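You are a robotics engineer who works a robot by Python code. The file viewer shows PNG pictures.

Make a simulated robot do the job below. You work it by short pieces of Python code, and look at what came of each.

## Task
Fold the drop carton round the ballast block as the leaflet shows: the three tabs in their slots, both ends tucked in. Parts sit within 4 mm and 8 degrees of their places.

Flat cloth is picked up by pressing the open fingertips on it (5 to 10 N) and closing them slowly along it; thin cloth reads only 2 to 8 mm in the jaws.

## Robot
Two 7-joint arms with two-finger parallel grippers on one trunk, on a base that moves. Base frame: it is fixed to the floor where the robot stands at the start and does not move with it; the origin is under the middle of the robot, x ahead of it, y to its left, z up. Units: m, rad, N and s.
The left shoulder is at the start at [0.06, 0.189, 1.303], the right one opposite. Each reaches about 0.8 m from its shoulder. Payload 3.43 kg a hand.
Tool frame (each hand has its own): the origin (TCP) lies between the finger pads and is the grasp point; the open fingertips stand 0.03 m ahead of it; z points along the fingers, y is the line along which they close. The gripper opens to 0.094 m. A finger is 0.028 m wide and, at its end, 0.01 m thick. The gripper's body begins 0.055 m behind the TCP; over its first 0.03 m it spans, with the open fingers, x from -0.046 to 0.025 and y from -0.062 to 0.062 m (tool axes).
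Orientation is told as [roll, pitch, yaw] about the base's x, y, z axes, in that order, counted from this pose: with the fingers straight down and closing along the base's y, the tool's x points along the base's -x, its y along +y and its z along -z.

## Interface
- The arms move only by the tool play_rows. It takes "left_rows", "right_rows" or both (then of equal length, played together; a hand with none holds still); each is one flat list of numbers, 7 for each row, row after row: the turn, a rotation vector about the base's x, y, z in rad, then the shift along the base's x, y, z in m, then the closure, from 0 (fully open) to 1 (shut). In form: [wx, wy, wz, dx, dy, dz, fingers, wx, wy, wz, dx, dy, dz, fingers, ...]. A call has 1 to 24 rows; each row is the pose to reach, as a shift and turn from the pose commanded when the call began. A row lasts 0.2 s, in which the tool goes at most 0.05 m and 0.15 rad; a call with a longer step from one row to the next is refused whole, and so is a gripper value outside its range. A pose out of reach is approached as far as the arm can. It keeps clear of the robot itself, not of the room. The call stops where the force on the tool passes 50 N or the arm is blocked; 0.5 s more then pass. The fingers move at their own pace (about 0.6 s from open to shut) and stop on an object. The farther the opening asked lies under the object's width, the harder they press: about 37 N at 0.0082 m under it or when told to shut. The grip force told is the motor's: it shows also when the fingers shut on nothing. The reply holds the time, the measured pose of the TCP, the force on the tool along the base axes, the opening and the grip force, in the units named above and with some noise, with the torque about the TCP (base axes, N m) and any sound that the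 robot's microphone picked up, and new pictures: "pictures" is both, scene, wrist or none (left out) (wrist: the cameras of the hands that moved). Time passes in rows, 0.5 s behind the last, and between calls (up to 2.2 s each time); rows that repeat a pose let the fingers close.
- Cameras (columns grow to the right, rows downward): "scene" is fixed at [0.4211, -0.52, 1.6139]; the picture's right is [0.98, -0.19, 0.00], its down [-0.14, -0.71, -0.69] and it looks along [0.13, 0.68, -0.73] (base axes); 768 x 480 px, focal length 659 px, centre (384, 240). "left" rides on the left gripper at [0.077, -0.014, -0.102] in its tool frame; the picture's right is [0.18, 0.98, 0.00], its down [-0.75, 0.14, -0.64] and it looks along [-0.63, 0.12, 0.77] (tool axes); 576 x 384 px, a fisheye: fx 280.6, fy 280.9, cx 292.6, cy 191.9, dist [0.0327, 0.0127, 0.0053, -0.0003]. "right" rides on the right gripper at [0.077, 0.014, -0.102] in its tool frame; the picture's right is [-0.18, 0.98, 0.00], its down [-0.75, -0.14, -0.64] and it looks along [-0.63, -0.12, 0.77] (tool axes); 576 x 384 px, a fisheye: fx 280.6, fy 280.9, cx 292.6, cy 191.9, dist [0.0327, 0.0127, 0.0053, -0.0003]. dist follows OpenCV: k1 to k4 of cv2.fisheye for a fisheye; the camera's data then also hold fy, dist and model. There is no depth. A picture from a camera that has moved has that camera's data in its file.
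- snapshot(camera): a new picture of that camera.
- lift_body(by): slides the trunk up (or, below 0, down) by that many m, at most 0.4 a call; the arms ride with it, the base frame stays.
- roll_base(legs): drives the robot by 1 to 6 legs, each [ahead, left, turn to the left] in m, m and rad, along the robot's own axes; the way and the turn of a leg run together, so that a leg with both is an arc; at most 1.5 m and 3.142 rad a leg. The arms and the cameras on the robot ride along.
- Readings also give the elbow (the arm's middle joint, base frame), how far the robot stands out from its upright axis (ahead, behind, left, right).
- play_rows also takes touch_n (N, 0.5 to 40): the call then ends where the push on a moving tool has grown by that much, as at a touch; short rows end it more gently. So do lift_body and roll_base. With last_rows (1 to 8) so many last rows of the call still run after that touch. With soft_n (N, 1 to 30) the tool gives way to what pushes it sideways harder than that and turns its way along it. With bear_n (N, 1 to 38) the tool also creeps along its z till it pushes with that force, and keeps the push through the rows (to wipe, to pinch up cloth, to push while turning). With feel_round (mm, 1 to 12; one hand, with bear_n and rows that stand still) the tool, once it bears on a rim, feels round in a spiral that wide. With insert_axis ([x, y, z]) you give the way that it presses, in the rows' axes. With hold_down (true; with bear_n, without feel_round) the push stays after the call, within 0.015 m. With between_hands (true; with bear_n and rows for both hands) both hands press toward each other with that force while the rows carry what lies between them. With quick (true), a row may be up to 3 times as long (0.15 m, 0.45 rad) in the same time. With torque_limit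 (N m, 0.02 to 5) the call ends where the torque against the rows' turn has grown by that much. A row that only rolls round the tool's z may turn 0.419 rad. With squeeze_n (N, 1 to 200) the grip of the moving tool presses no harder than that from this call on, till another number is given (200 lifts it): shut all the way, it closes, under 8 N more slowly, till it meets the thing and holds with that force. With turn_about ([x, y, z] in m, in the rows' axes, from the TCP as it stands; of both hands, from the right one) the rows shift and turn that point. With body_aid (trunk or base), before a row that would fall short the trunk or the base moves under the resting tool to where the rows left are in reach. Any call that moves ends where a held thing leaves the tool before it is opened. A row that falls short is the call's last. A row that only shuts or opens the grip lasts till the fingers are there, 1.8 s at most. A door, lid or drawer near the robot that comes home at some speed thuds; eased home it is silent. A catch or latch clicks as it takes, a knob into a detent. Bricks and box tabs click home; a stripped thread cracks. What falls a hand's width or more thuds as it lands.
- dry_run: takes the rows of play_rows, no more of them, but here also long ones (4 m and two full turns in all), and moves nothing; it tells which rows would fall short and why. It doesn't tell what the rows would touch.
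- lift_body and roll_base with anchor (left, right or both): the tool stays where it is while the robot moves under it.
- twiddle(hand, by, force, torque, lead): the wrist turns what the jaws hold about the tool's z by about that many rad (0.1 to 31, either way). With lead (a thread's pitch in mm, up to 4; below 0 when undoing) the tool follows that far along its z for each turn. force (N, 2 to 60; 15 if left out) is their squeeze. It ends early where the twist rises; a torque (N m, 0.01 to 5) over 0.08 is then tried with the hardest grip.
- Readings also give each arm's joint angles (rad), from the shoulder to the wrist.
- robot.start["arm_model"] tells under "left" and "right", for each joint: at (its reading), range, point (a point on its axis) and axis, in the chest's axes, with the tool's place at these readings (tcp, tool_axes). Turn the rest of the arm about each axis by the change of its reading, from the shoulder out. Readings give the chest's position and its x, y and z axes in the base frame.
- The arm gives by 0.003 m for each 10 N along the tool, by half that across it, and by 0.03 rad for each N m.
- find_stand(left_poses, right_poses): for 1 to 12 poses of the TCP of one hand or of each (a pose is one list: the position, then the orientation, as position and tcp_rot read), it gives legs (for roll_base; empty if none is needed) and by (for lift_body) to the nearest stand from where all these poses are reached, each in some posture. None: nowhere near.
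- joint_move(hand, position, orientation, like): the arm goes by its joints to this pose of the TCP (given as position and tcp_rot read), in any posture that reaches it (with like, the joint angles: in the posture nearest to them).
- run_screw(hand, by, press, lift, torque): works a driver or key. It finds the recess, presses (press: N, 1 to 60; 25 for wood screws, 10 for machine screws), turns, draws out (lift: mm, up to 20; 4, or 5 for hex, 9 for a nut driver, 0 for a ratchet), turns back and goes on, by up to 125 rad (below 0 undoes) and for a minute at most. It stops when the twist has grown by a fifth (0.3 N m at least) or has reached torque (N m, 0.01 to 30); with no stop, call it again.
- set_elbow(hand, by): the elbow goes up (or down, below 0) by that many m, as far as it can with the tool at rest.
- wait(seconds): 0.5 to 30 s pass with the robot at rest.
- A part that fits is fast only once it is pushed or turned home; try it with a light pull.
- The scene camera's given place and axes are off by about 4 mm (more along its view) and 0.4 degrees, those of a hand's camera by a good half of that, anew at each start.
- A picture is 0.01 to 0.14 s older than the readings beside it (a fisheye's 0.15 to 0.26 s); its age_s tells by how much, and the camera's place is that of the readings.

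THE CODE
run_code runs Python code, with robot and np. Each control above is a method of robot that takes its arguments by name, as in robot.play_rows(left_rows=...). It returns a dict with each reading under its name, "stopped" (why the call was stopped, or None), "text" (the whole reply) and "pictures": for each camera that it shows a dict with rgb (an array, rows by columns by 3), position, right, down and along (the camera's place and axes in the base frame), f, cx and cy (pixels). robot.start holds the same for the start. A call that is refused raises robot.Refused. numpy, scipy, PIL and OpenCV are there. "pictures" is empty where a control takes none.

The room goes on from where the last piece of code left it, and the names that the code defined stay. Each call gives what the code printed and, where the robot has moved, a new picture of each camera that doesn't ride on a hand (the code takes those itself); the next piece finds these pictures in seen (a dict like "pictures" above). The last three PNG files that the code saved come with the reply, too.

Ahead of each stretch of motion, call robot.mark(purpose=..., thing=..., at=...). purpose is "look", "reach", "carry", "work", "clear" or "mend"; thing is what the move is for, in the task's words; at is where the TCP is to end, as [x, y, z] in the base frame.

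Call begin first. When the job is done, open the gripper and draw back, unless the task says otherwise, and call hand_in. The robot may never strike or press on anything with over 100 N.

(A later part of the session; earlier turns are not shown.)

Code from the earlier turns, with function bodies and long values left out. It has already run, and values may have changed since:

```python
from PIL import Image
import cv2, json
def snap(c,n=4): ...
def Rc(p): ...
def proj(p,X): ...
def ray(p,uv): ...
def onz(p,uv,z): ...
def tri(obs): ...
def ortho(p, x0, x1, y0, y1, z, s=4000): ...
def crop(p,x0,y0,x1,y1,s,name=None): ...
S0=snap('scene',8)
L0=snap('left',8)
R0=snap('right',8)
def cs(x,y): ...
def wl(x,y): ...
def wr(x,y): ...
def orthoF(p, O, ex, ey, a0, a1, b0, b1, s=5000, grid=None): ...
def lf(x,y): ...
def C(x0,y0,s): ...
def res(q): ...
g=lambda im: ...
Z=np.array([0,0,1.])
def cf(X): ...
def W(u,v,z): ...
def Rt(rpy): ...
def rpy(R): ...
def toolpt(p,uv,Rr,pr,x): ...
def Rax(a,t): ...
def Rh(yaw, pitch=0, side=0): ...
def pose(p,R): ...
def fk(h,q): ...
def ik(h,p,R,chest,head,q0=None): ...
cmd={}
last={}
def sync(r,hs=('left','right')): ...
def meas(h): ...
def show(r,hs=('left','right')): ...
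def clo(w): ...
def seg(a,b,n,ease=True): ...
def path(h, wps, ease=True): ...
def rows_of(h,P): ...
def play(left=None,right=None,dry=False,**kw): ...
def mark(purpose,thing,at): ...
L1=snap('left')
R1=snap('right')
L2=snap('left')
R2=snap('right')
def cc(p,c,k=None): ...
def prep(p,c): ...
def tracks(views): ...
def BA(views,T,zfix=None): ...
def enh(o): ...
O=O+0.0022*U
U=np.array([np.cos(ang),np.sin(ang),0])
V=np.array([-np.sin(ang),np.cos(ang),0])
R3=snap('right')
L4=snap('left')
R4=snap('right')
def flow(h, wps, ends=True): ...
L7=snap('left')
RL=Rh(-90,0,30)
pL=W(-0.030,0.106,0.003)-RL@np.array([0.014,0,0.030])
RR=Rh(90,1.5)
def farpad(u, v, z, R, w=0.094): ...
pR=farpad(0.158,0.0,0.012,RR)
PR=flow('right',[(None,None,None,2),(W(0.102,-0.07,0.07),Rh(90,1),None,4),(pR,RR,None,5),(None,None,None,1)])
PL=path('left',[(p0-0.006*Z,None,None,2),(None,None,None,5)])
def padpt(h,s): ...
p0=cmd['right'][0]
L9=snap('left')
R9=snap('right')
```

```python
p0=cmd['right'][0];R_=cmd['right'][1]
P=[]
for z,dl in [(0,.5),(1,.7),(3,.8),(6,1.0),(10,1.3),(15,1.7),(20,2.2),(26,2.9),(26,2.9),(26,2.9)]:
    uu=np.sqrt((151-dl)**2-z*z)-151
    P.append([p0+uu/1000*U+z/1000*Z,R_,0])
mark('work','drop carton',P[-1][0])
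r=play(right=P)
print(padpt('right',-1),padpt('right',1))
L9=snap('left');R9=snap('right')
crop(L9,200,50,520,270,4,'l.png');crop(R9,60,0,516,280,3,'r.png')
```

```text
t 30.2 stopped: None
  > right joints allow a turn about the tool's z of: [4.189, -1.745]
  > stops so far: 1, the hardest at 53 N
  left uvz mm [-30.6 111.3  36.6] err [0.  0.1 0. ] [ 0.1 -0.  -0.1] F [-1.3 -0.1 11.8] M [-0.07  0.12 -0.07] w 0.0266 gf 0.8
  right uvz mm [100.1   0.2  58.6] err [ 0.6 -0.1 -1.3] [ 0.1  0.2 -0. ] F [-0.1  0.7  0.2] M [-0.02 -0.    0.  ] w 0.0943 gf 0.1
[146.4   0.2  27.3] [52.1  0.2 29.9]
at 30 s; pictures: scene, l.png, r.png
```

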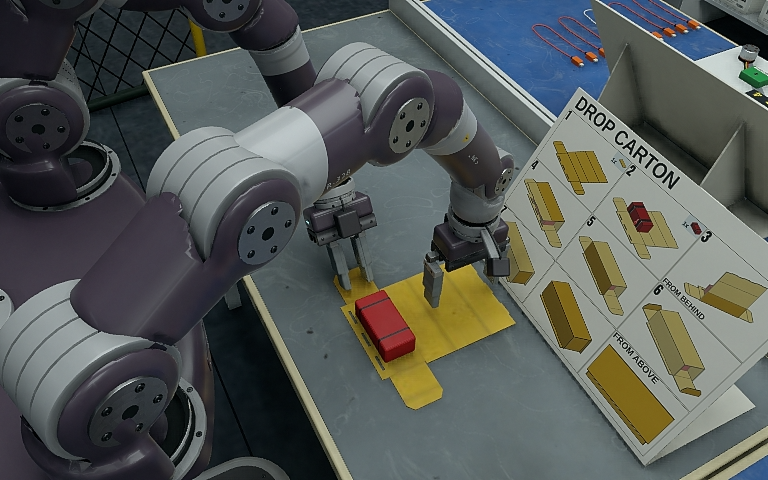

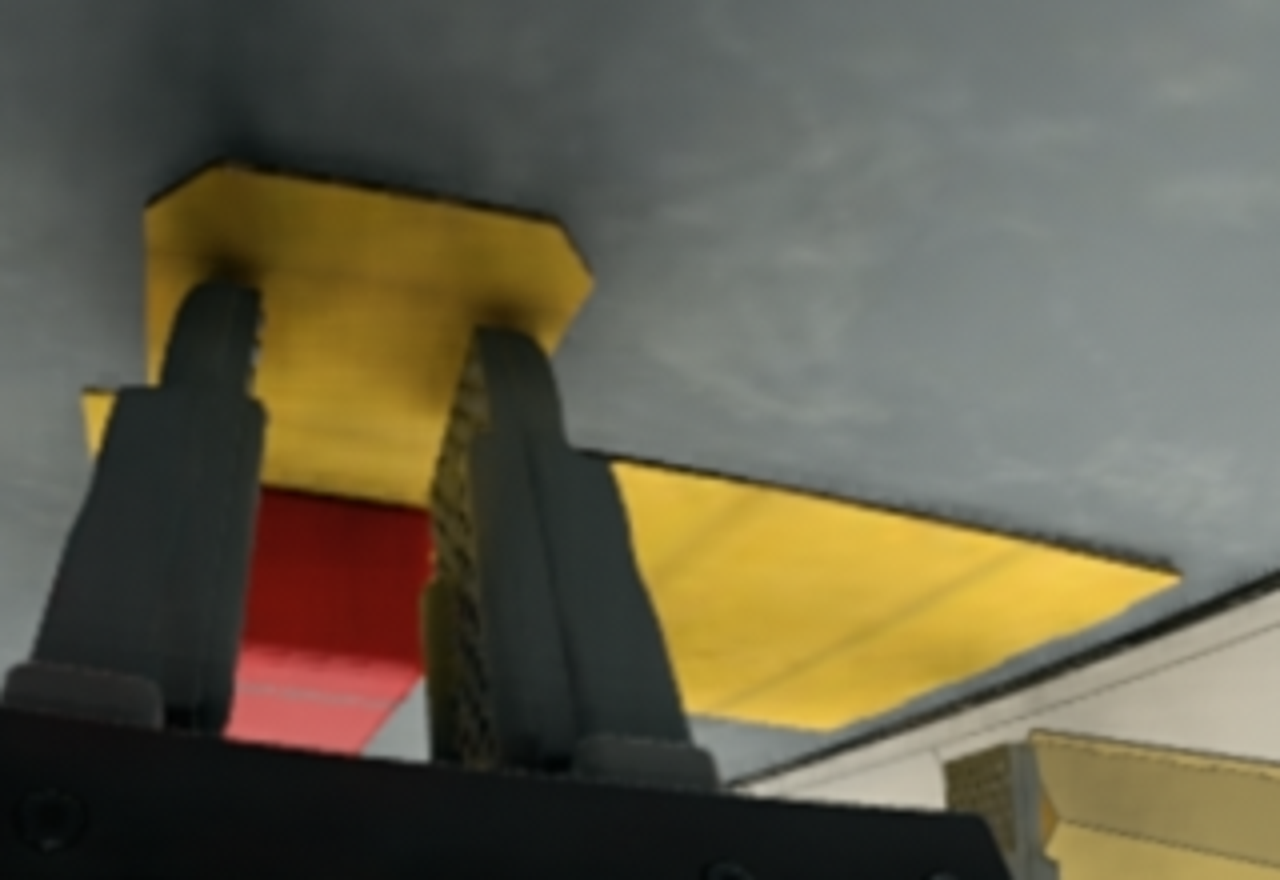

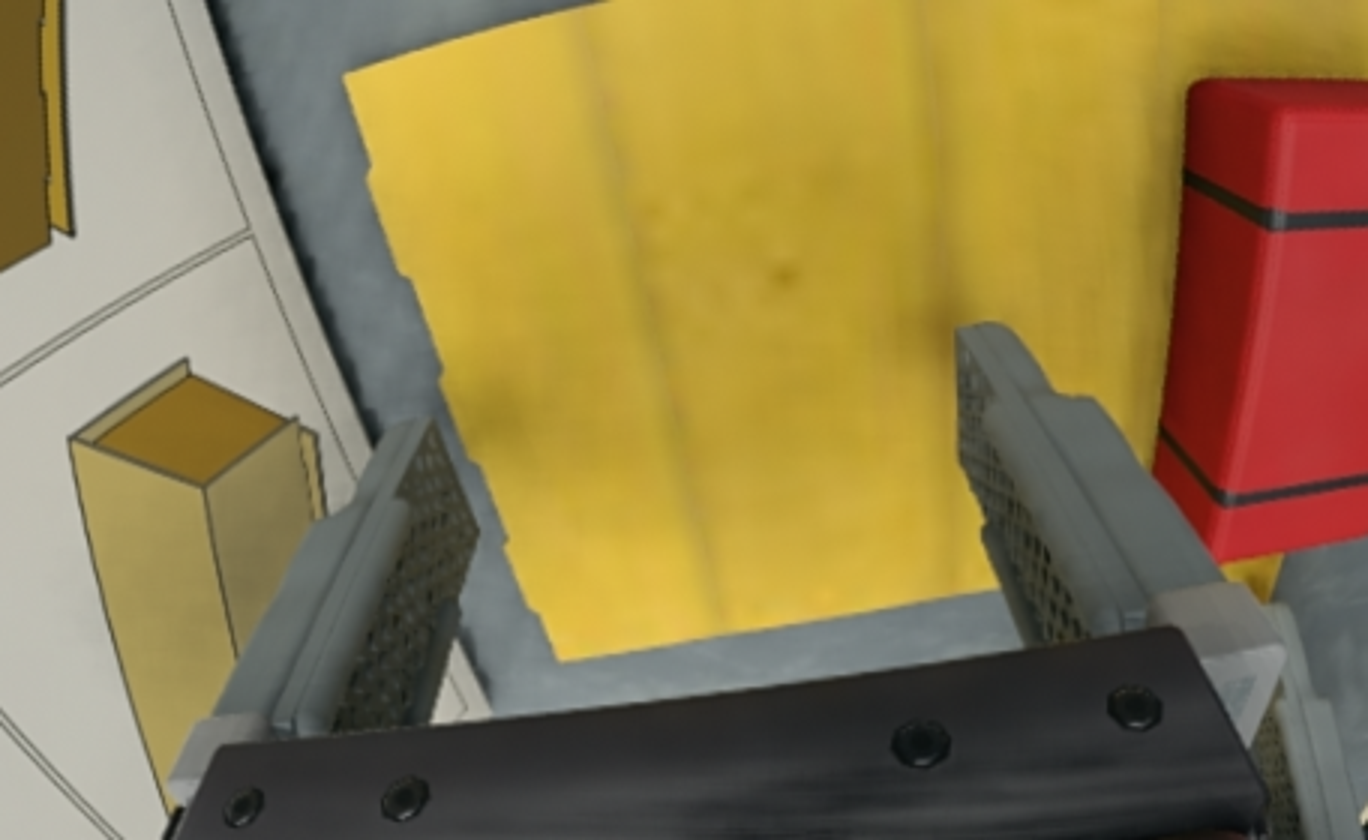

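```python
zt=0.820
views=[(S0,'scene'),(L0,'left'),(L1,'left'),(L2,'left'),(R0,'right'),(R1,'right'),(R2,'right'),(R3,'right'),(R4,'right'),(L7,'left'),(L4,'left')]
T=tracks(views);zb=BA(views,T,zfix=0.820)
O[2]=0.820
Image.fromarray(np.hstack([orthoF(cc(p,c),W(0,0,.0015),U,V,-0.08,0.18,-0.15,0.15,3000) for p,c in(views[0],views[7])])).save('o.png')
Image.fromarray(np.hstack([orthoF(cc(p,c),W(0,0,.0015),U,V,-0.08,0.18,-0.15,0.15,3000) for p,c in((L9,'left'),(R9,'right'))])).save('o2.png')
```

```text
n 135 [135, 103, 113, 102, 78, 115, 83, 45, 33, 34, 49] rms 0.9153234478620672 z 0.8199716380451234
scene [ 1.2  2.6 -4.1  0.4  1.4  1.1]
left [ 1.  -0.1 -1.7 -1.3 -4.  -3.8]
right [-1.   0.1 -1.1  2.1 -3.3 -5. ]
at 30 s; pictures: o.png, o2.png
```

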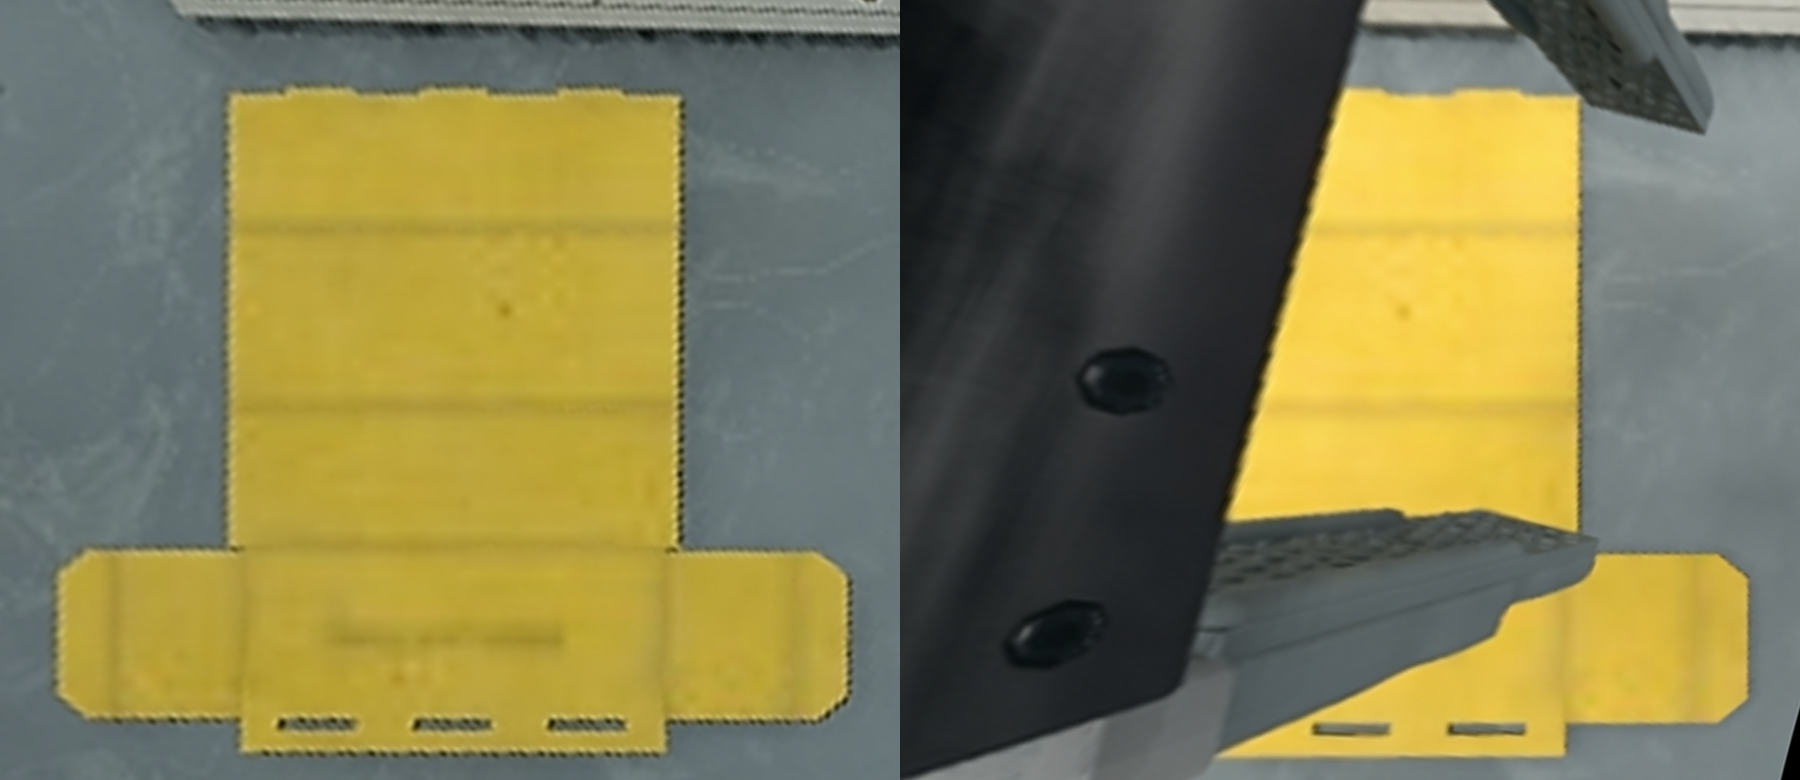

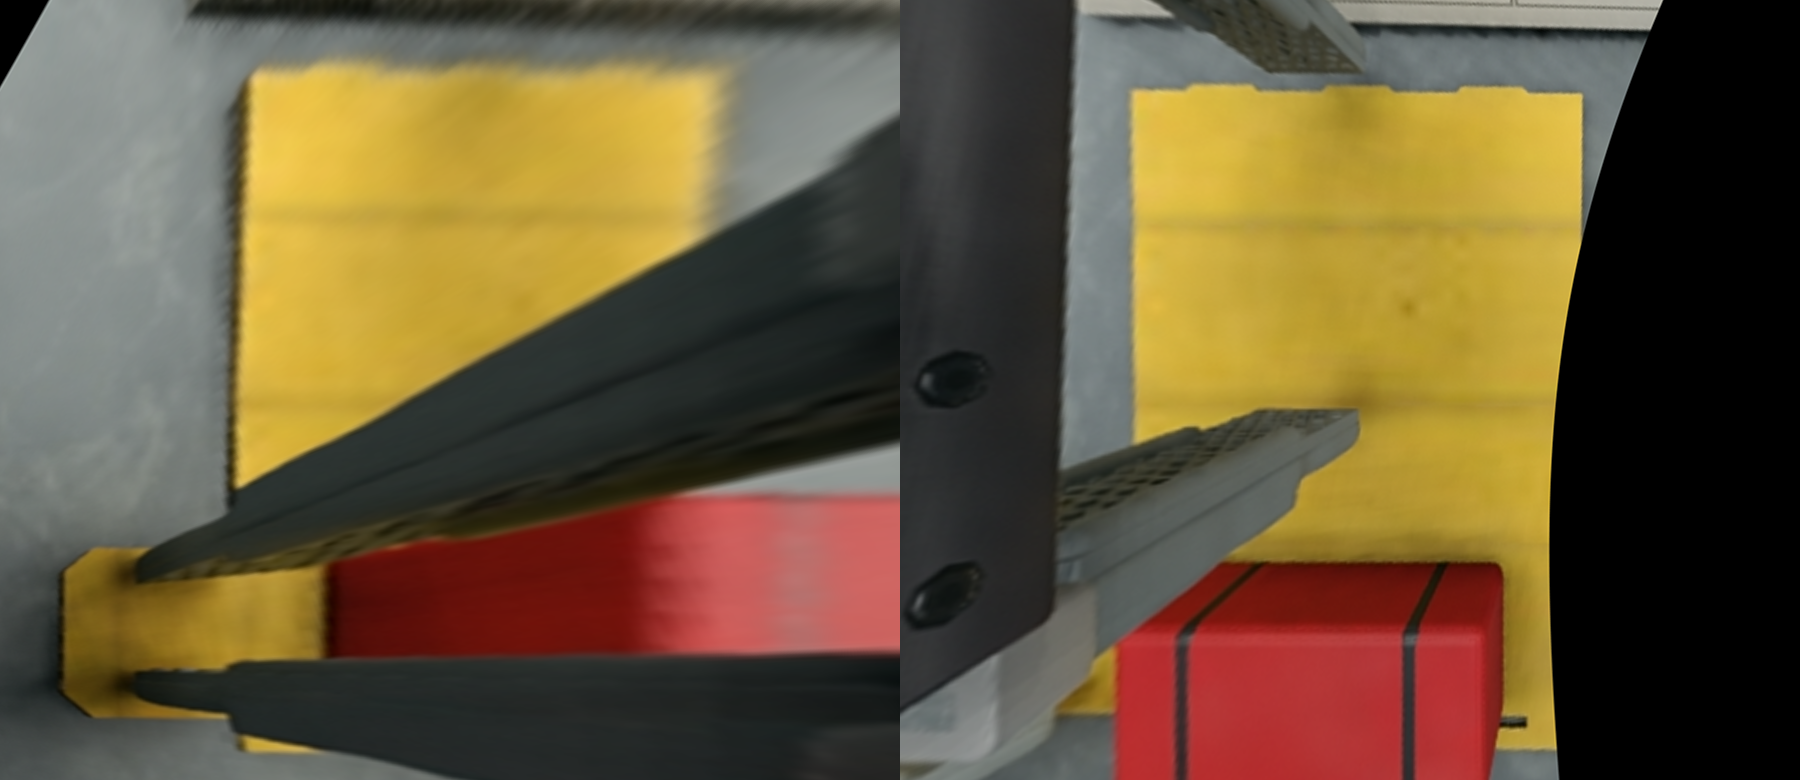

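```python
O=O-0.0025*U-0.0018*V
sync(last,['right'])
RR=Rh(90,1.5)
mark('mend','drop carton',farpad(0.1535,0,0.0005,RR))
r=play(right=flow('right',[(farpad(0.1565,0,0.014,RR),RR,None,2),(farpad(0.158,0,0.003,RR),RR,None,3),(farpad(0.157,0,0.0,RR),RR,None,2),(farpad(0.1555,0,0.0,RR),RR,None,1),(farpad(0.149,0,0.0,RR),RR,None,6)]),touch_n=4)
print(padpt('right',-1),padpt('right',1))
L9=snap('left');R9=snap('right')
crop(L9,360,150,520,270,8,'l.png');crop(R9,160,100,300,250,8,'r.png')
```

```text
max step 0.008 0.001 rows 14
t 33.4 stopped: stopped in row 13 (right hand): the force on the tool changed by as much as was asked; the commanded pose now lies on the row's line, as far along as the tool got
  > right joints allow a turn about the tool's z of: [4.189, -1.745]
  > stops so far: 1, the hardest at 53 N
  > stopped in row 13 (right hand): the force on the tool changed by as much as was asked; the commanded pose now lies on the row's line, as far along as the tool got
  left uvz mm [-28.1 113.1  34.6] err [0.  0.1 0. ] [ 0.1 -0.  -0.1] F [-1.9 -0.3 12.3] M [-0.03  0.11 -0.05] w 0.0266 gf 0.5
  right uvz mm [ 1.064e+02 -1.000e-01  3.150e+01] err [0. 0. 0.] [0. 0. 0.] F [ 1.4 -0.7  0.2] M [-0.03 -0.05 -0.01] w 0.0943 gf 0.1
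[152.9  -0.2   0.6] [58.6 -0.1  2.4]
at 33 s; pictures: scene, l.png, r.png
```

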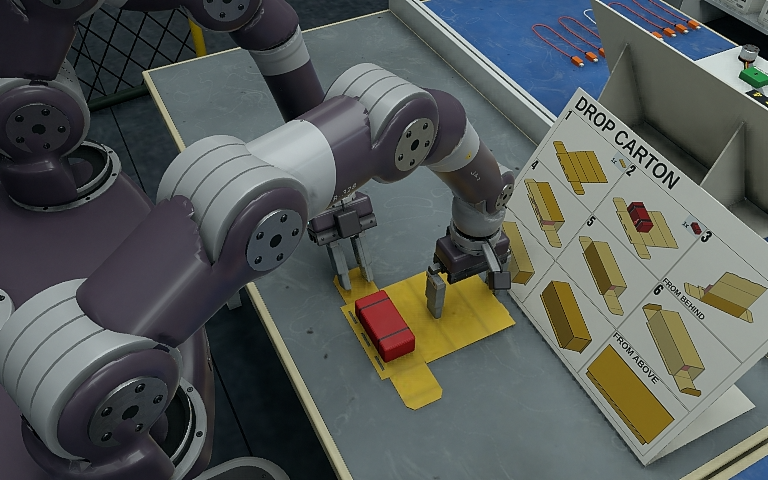

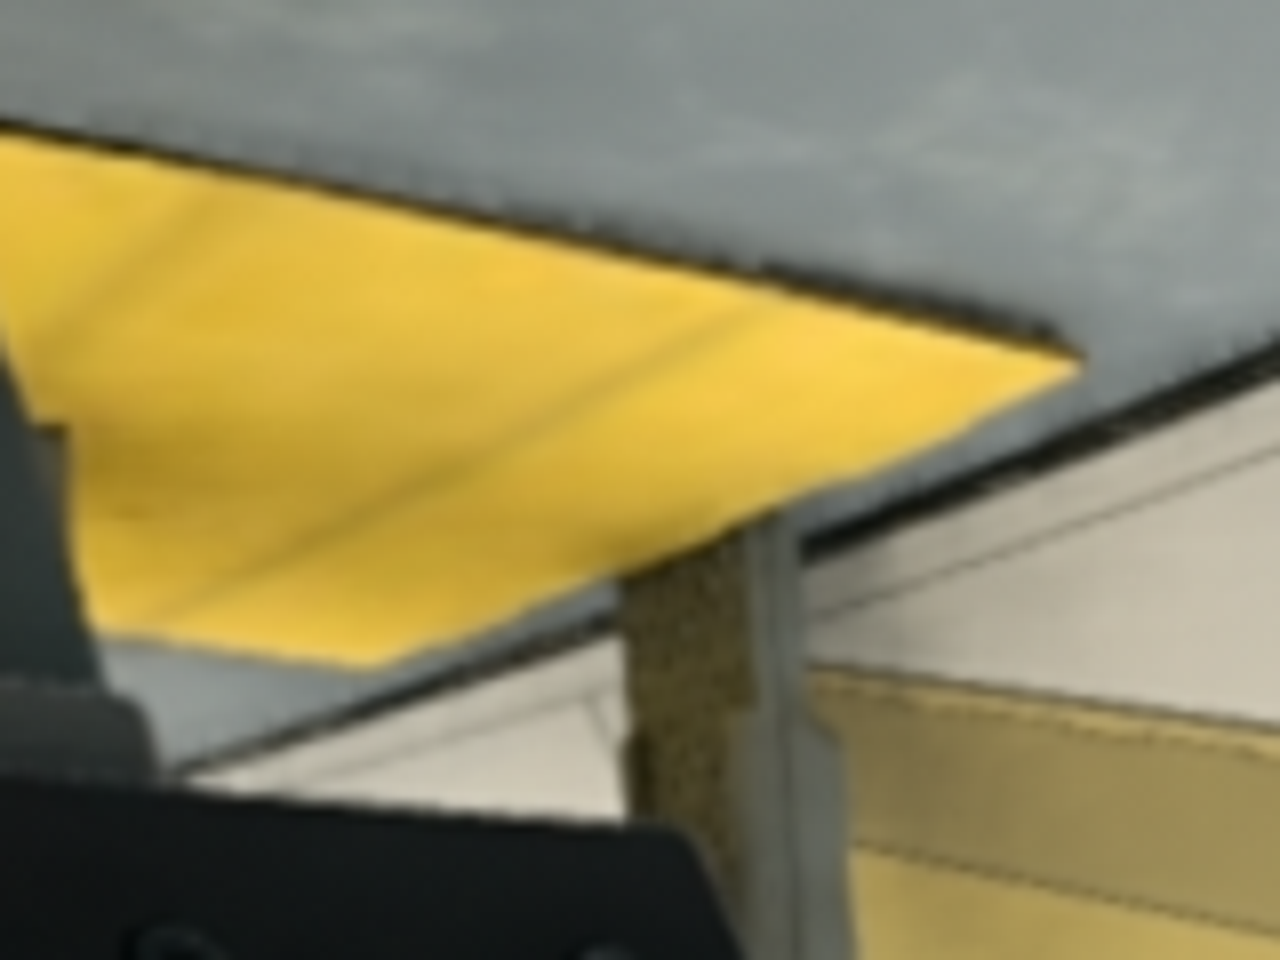

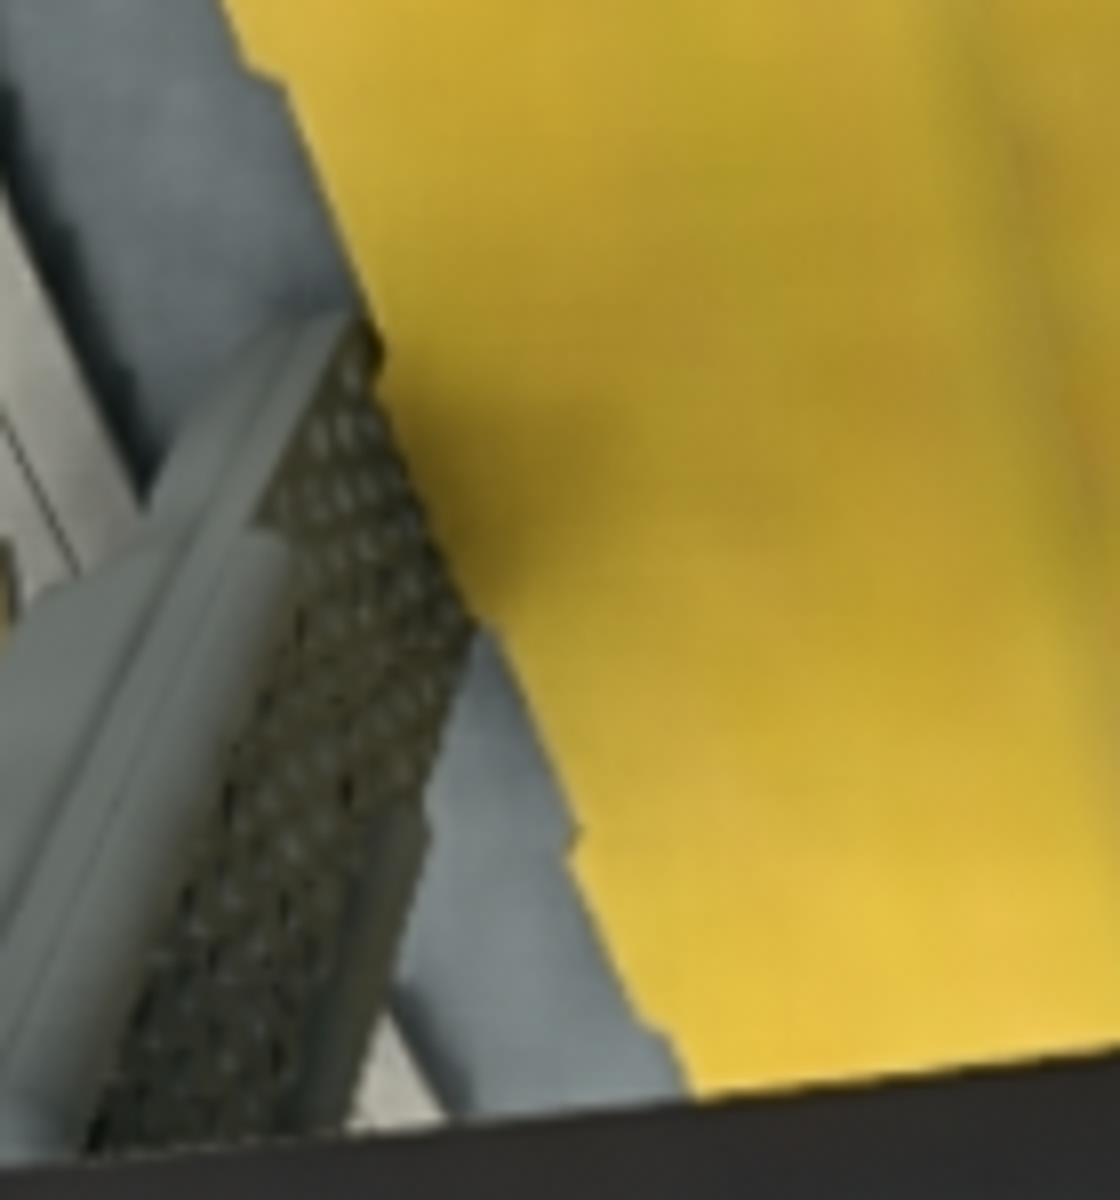

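```python
p0=cmd['right'][0];R_=cmd['right'][1]
P=[]
for z,dl in [(0.3,.9),(1.5,1.4),(3.5,1.7),(6,2.0),(9,2.4),(12,2.8),(16,3.4),(16,3.4),(16,3.4)]:
    uu=np.sqrt((153-dl)**2-(z+2.5)**2)-153
    P.append([p0+uu/1000*U+z/1000*Z,R_,0])
mark('work','drop carton',P[-1][0])
r=play(right=P)
print(padpt('right',-1),padpt('right',1))
L9=snap('left');R9=snap('right')
crop(L9,360,150,520,270,8,'l.png');crop(R9,160,100,300,250,8,'r.png')
```

```text
t 35.2 stopped: None
  > right joints allow a turn about the tool's z of: [4.189, -1.745]
  > stops so far: 1, the hardest at 53 N
  left uvz mm [-28.1 113.1  34.6] err [0.  0.1 0. ] [ 0.2  0.  -0.3] F [-2.2  1.1 11.7] M [-0.02  0.12 -0.12] w 0.0266 gf 0.5
  right uvz mm [103.3  -0.7  47.5] err [ 1.5 -0.7  0. ] [-0.  -0.2 -0.1] F [ 5.4 -2.6 -0.3] M [-0.08 -0.16 -0.06] w 0.0943 gf 0.2
[150.   -0.9  16.7] [55.7 -0.7 18.3]
at 35 s; pictures: scene, l.png, r.png
```

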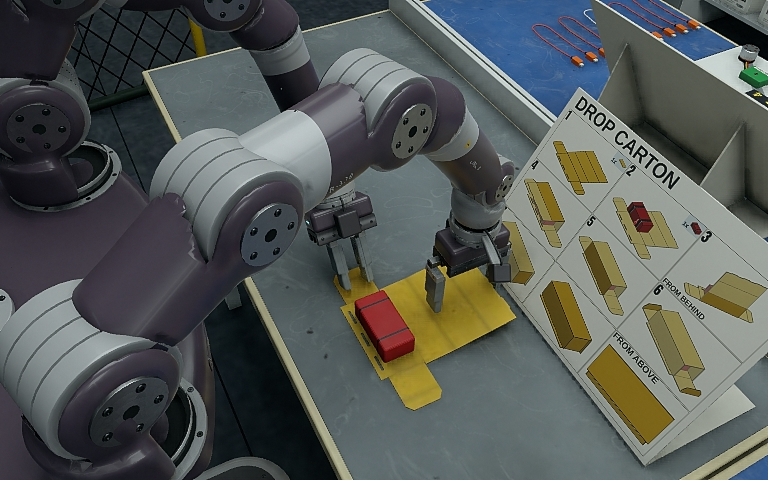

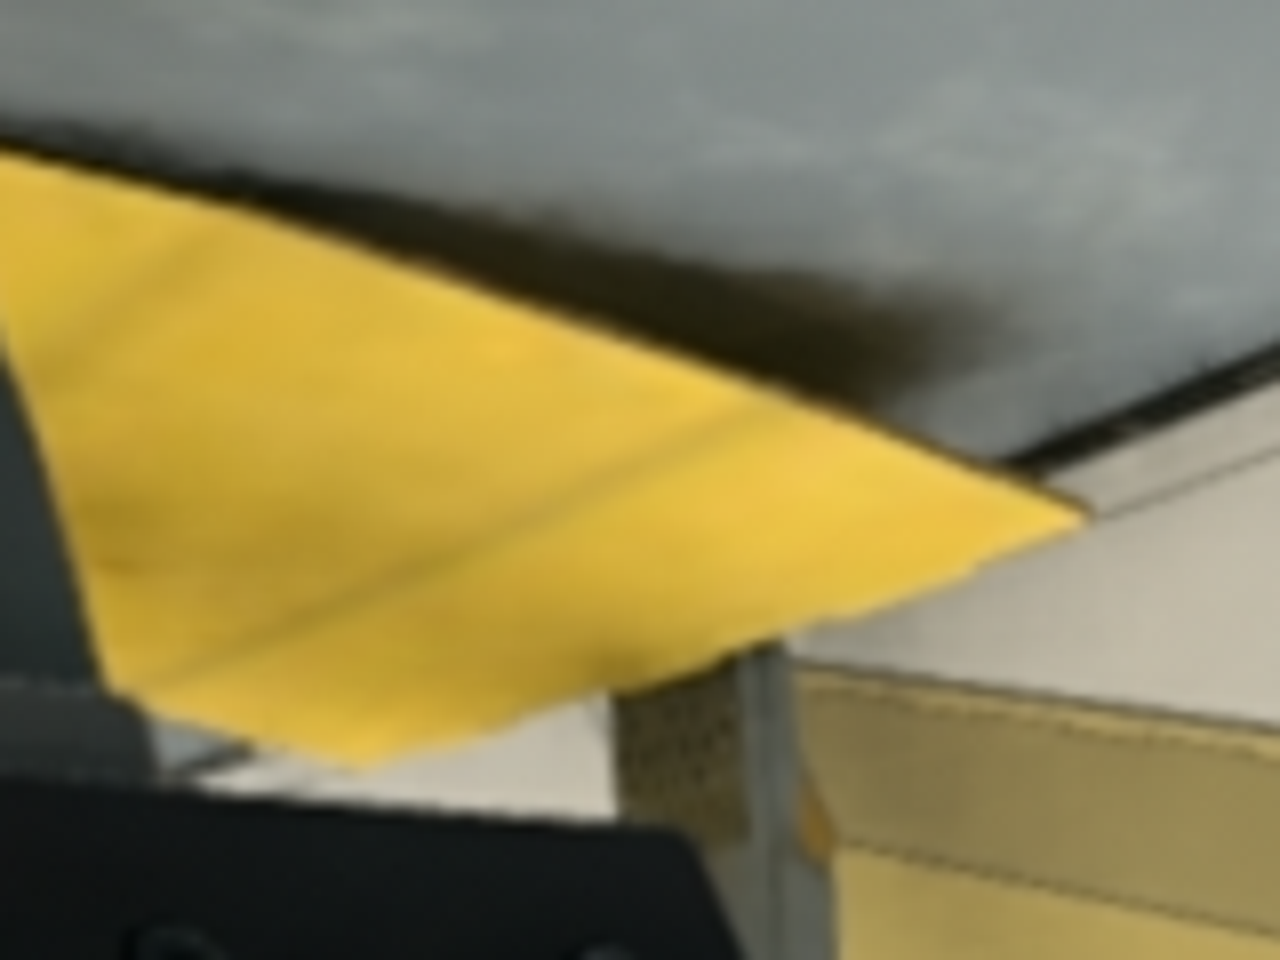

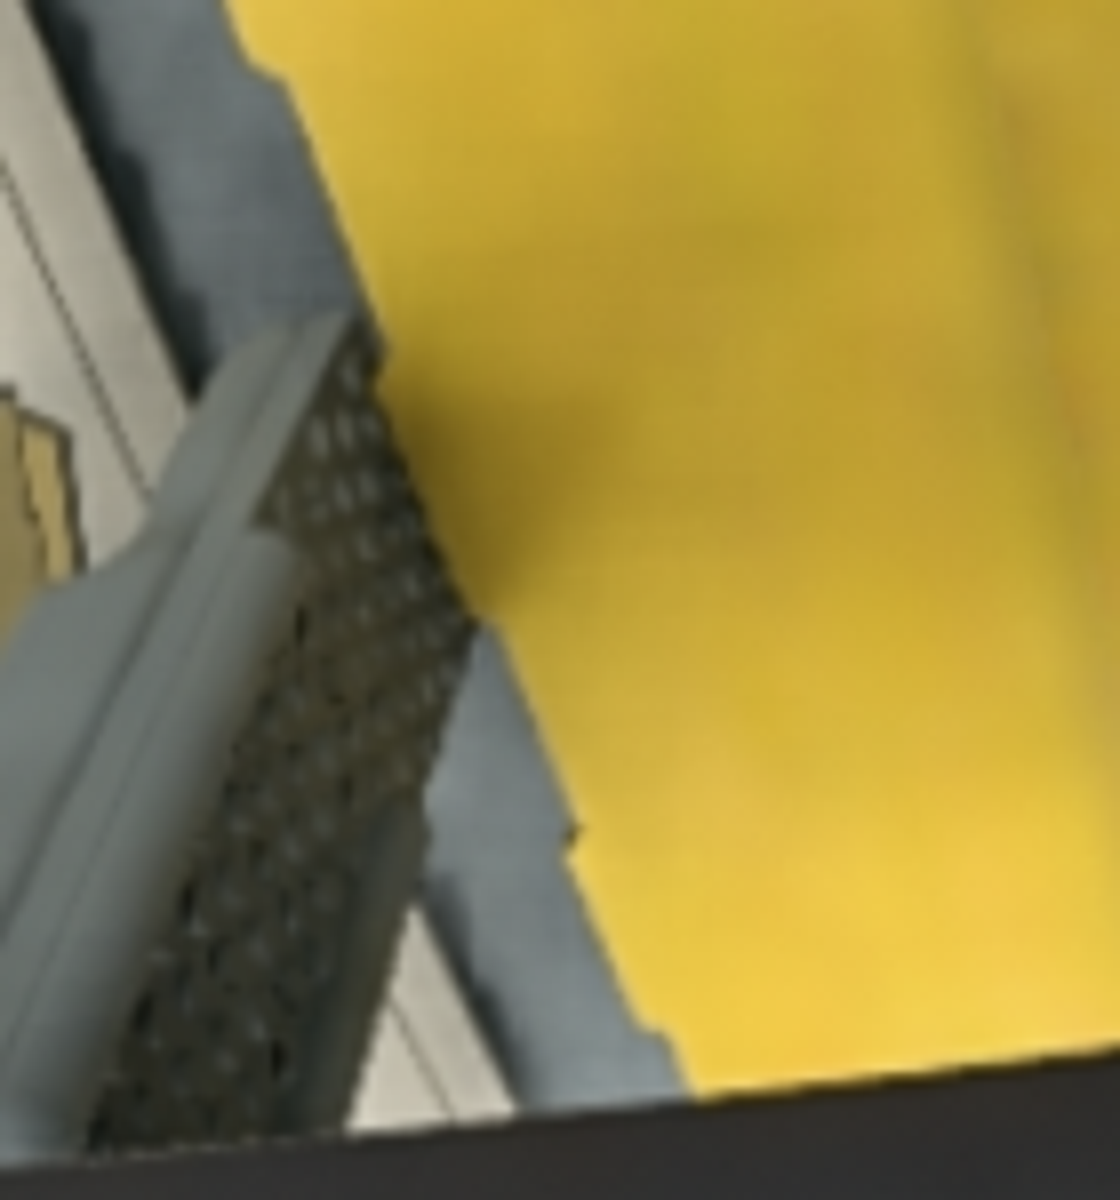

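```python
def profile(p,c,v,s=4000,u0=-0.13,u1=0.17,z1=0.17):
    # picture: right=+u, up=+z
    im=orthoF(cc(p,c),W(0,v,0),Z,-U,-0.02,z1,-u1,-u0,s).copy()
    for u in np.arange(-0.12,0.171,0.02):
        if u0<u<u1: x=int((u-u0)*s);cv2.line(im,(x,im.shape[0]-8),(x,im.shape[0]),(0,255,255),1);cv2.putText(im,str(int(round(u*1000))),(x-10,im.shape[0]-12),0,0.4,(0,255,255))
    for z in np.arange(0,z1,0.02):
        y=int((z1-z)*s);cv2.line(im,(0,y),(8,y),(0,255,255),1);cv2.putText(im,str(int(round(z*1000))),(10,y+4),0,0.4,(0,255,255))
    return im
R_=cmd['right'][1]
f0=cf(cmd['right'][0]+R_@np.array([0,-0.047,0.03]))*1000;print(f0,np.hypot(f0[0],f0[2]))
P=[]
for ps,rad in [(8.5,149.2),(11.5,149),(15,148.6),(19,148),(23,147.3),(27,146.4),(31,145.4),(35,144.2),(39,142.8),(42.5,141.2),(45,140),(45,140),(45,140)]:
    P.append([farpad(rad/1000*np.cos(np.radians(ps)),0,rad/1000*np.sin(np.radians(ps)),R_),R_,0])
mark('work','drop carton',P[-1][0])
r=play(right=P)
print(padpt('right',-1),padpt('right',1))
L9=snap('left');R9=snap('right');S9=snap('scene')
crop(L9,200,50,520,270,4,'l.png');crop(R9,0,0,576,384,2,'r.png');Image.fromarray(profile(S9,'scene',-0.075)).save('p.png')
```

```text
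[148.19824644  -0.15542565  16.56612433] 149.12128193057688
t 38.0 stopped: None
  > right joints allow a turn about the tool's z of: [4.189, -1.745]
  > stops so far: 1, the hardest at 53 N
  left uvz mm [-28.1 113.2  34.6] err [-0.   0.2  0. ] [ 0.2 -0.1 -0.1] F [-1.2 -0.1 11.7] M [ 0.01  0.09 -0.04] w 0.0266 gf 1.0
  right uvz mm [ 54.2  -1.6 131.1] err [ 1.6 -1.7  1.2] [ 0.1 -0.  -0.1] F [ 1.  -0.1  1.2] M [ 0.01 -0.02  0.01] w 0.0943 gf 0.1
[100.7  -1.6 100.2] [  6.4  -1.5 102. ]
at 38 s; pictures: scene, l.png, r.png, p.png
```

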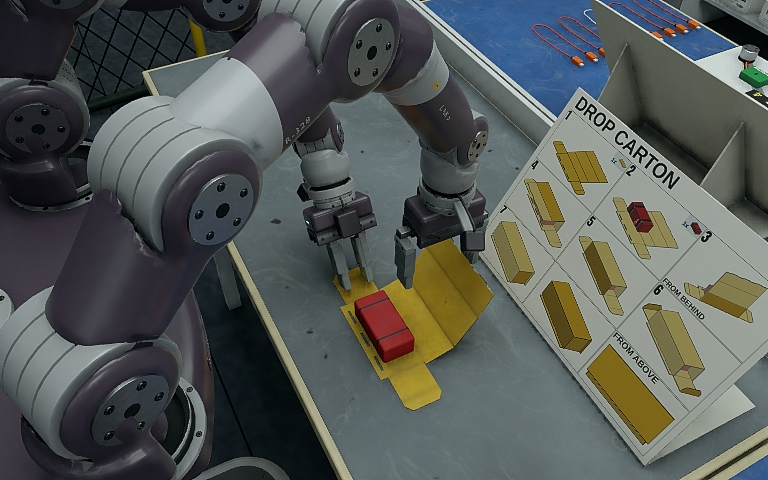

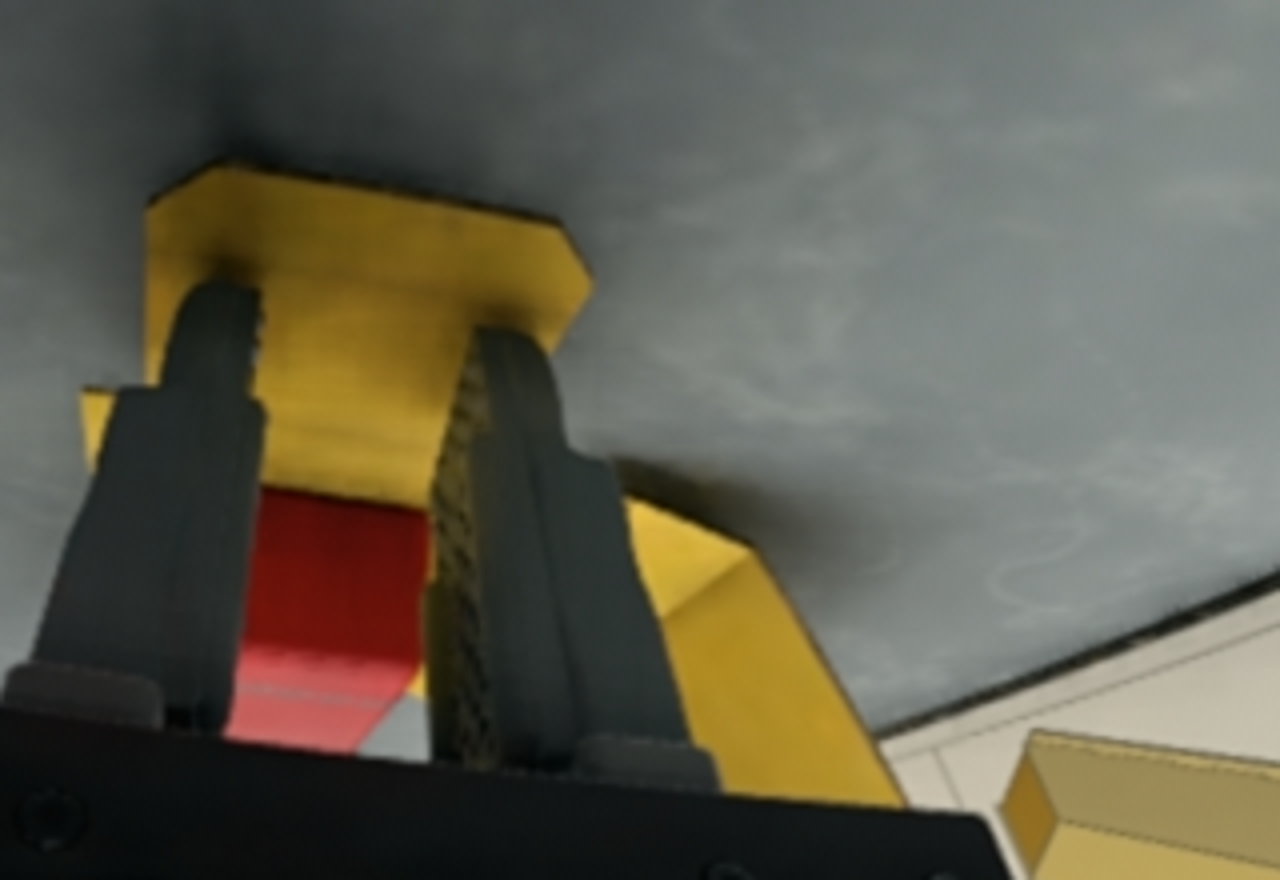

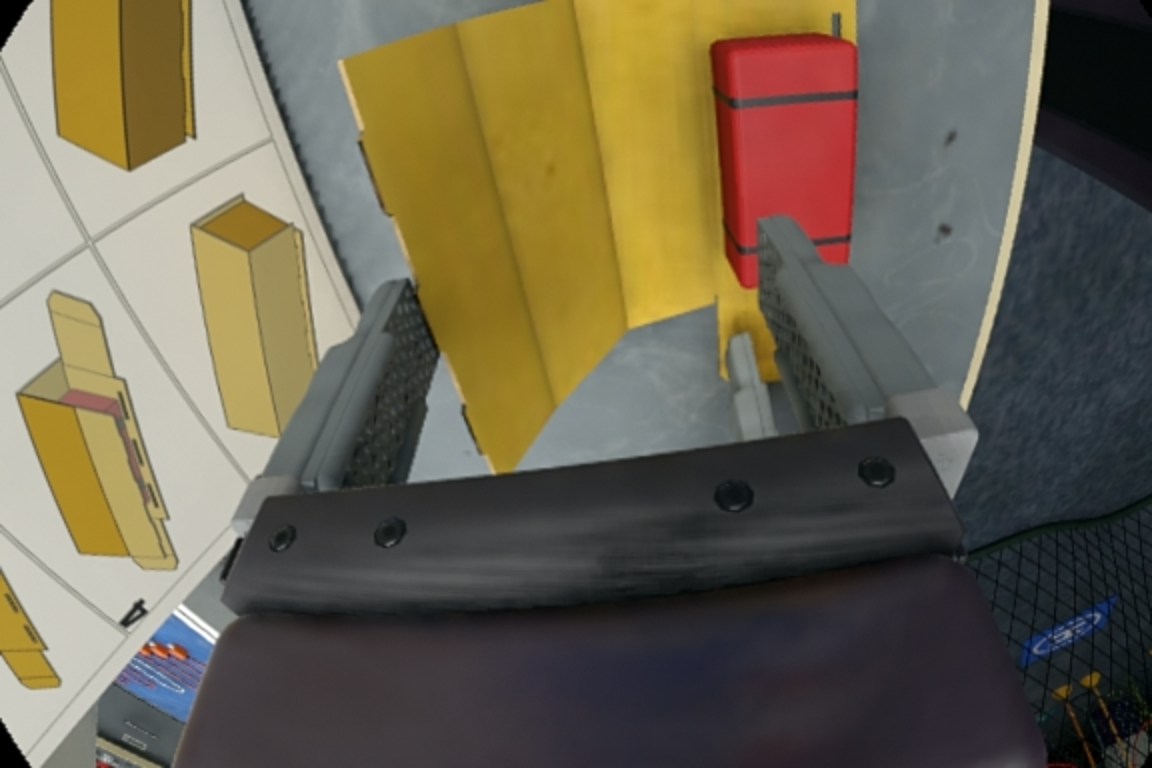

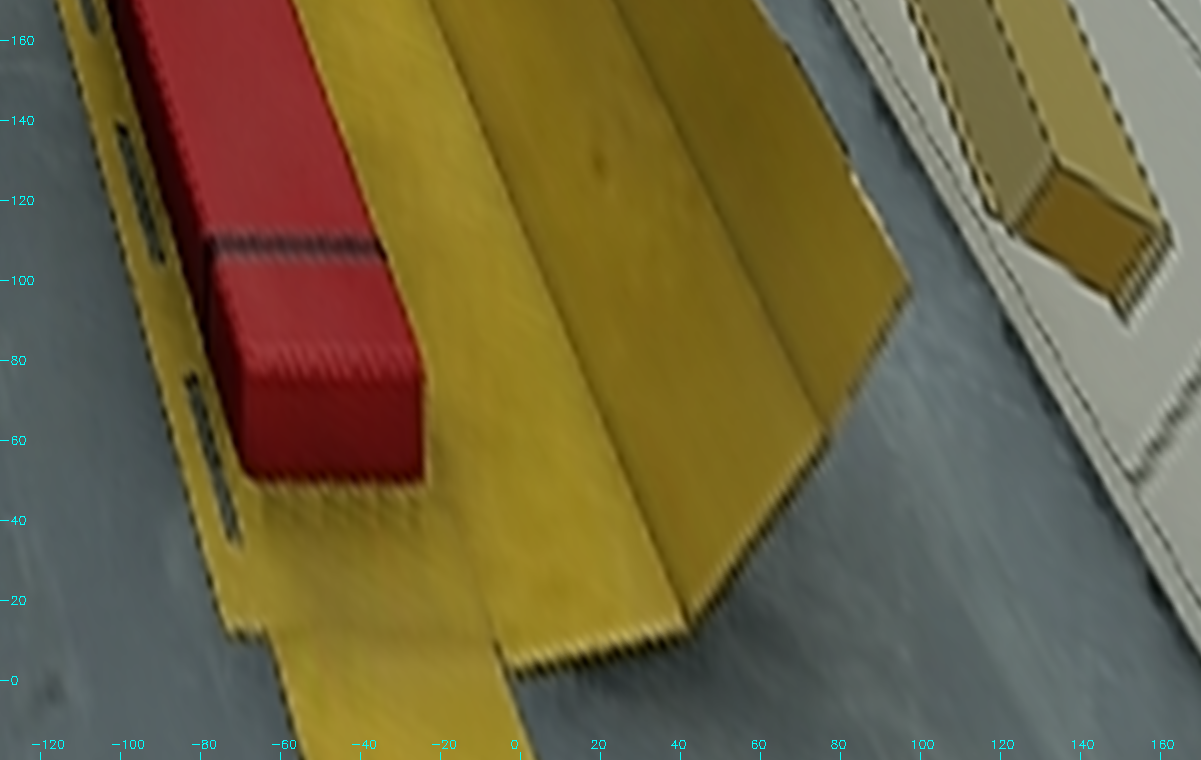

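```python
R_=cmd['right'][1]
mark('reach','drop carton',farpad(0.118,0,0.078,R_))
r=play(right=flow('right',[(farpad(0.110,0,0.088,R_),None,None,3),(farpad(0.118,0,0.078,R_),None,None,3),(None,None,None,2)]))
print(padpt('right',-1),padpt('right',1))
L9=snap('left');R9=snap('right');S9=snap('scene')
crop(R9,0,0,576,384,2,'r.png');Image.fromarray(profile(S9,'scene',-0.075)).save('p.png')
```

```text
max step 0.0055 0.0 rows 8
t 39.7 stopped: None
  > right joints allow a turn about the tool's z of: [4.189, -1.745]
  > stops so far: 1, the hardest at 53 N
  left uvz mm [-28.1 113.2  34.6] err [-0.   0.2  0. ] [ 0.2 -0.1 -0.1] F [-1.2  0.4 11.9] M [-0.03  0.12 -0.1 ] w 0.0266 gf 0.2
  right uvz mm [ 71.5   0.3 110. ] err [-0.1  0.2  1.1] [ 0.1 -0.   0.1] F [2.  0.3 1.1] M [-0.   -0.08  0.03] w 0.0943 gf 0.0
[118.    0.3  79.1] [23.8  0.3 80.9]
at 40 s; pictures: scene, r.png, p.png
```

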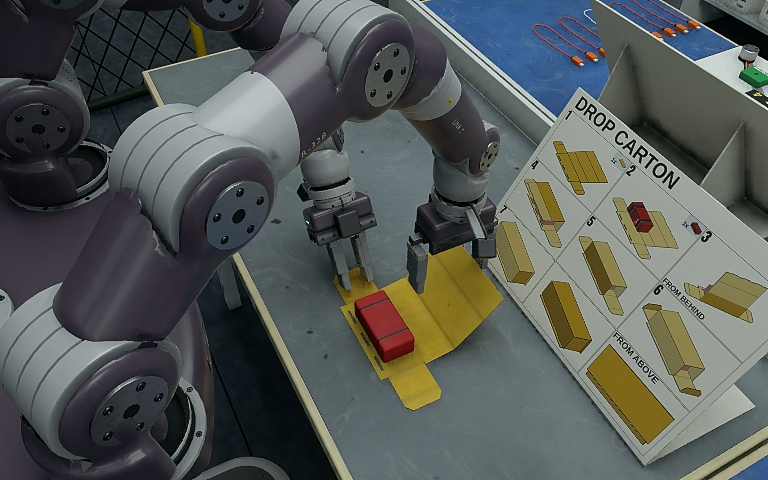

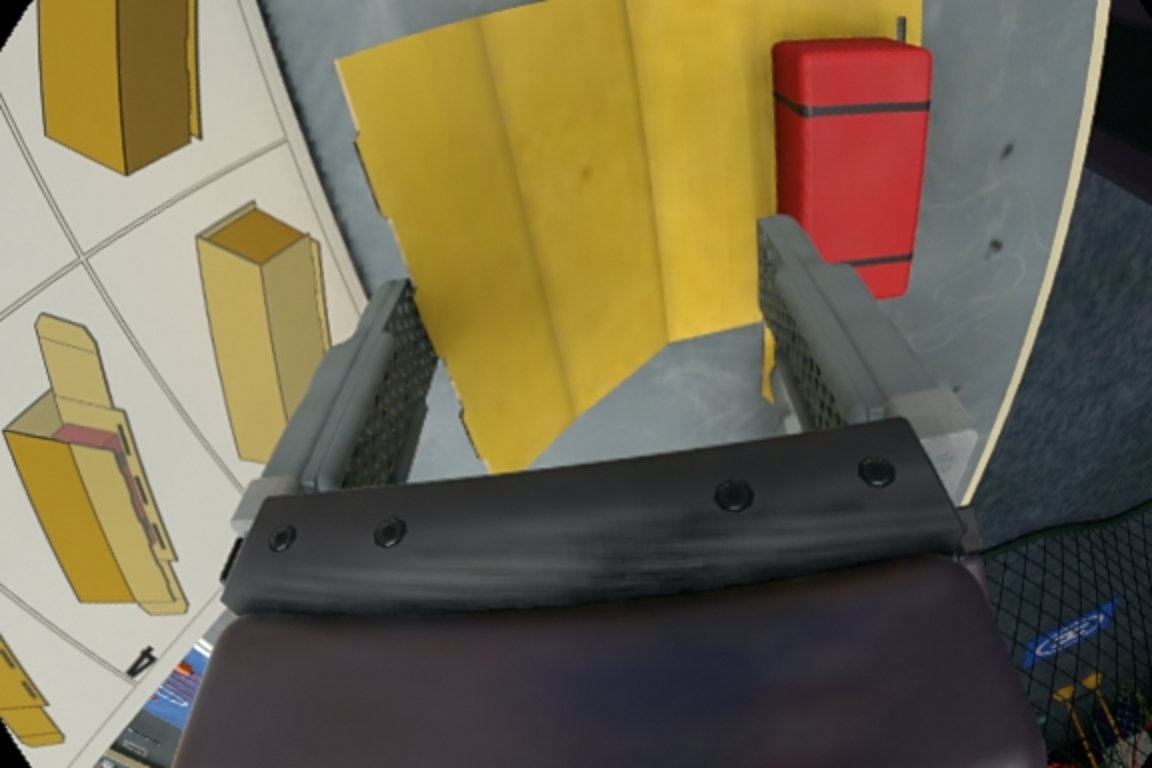

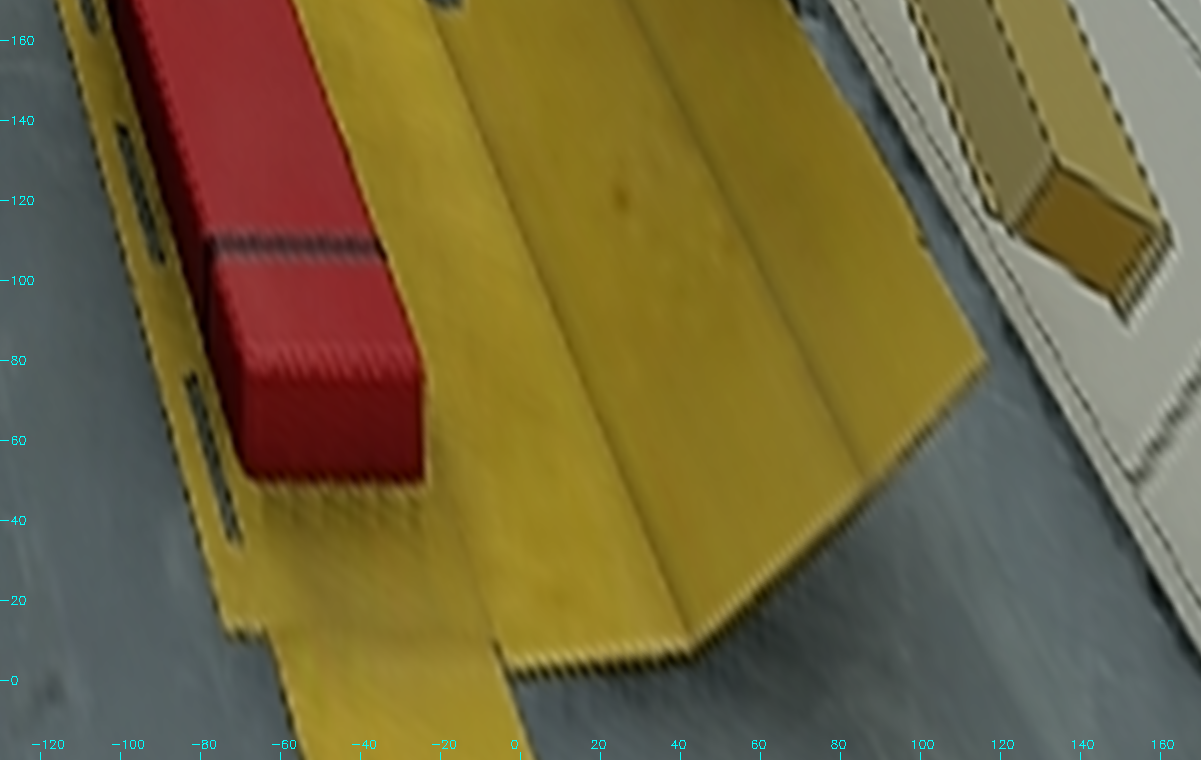

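```python
mark('reach','drop carton',farpad(0.149,0,0.040,R_))
r=play(right=flow('right',[(farpad(0.138,0,0.058,R_),None,None,3),(farpad(0.149,0,0.040,R_),None,None,3),(None,None,None,1)]))
print(padpt('right',-1),padpt('right',1))
L9=snap('left');R9=snap('right');S9=snap('scene')
crop(R9,0,0,576,384,2,'r.png');Image.fromarray(profile(S9,'scene',-0.075)).save('p.png');crop(L9,200,50,520,270,4,'l.png')
```

```text
max step 0.0104 0.0 rows 7
t 41.4 stopped: None
  > right joints allow a turn about the tool's z of: [4.189, -1.745]
  > stops so far: 1, the hardest at 53 N
  left uvz mm [-28.1 113.2  34.6] err [-0.   0.2  0. ] [ 0.2 -0.1 -0.1] F [-2.3 -0.3 12.2] M [-0.04  0.08 -0.03] w 0.0265 gf 0.6
  right uvz mm [102.4  -2.   72.5] err [-0.2 -2.1  1.6] [0.1 0.2 0.1] F [-0.3 -0.5  0.2] M [-0.02 -0.   -0.02] w 0.0943 gf 0.0
[148.9  -2.   41.4] [54.6 -2.  43.6]
at 41 s; pictures: scene, r.png, p.png, l.png
```

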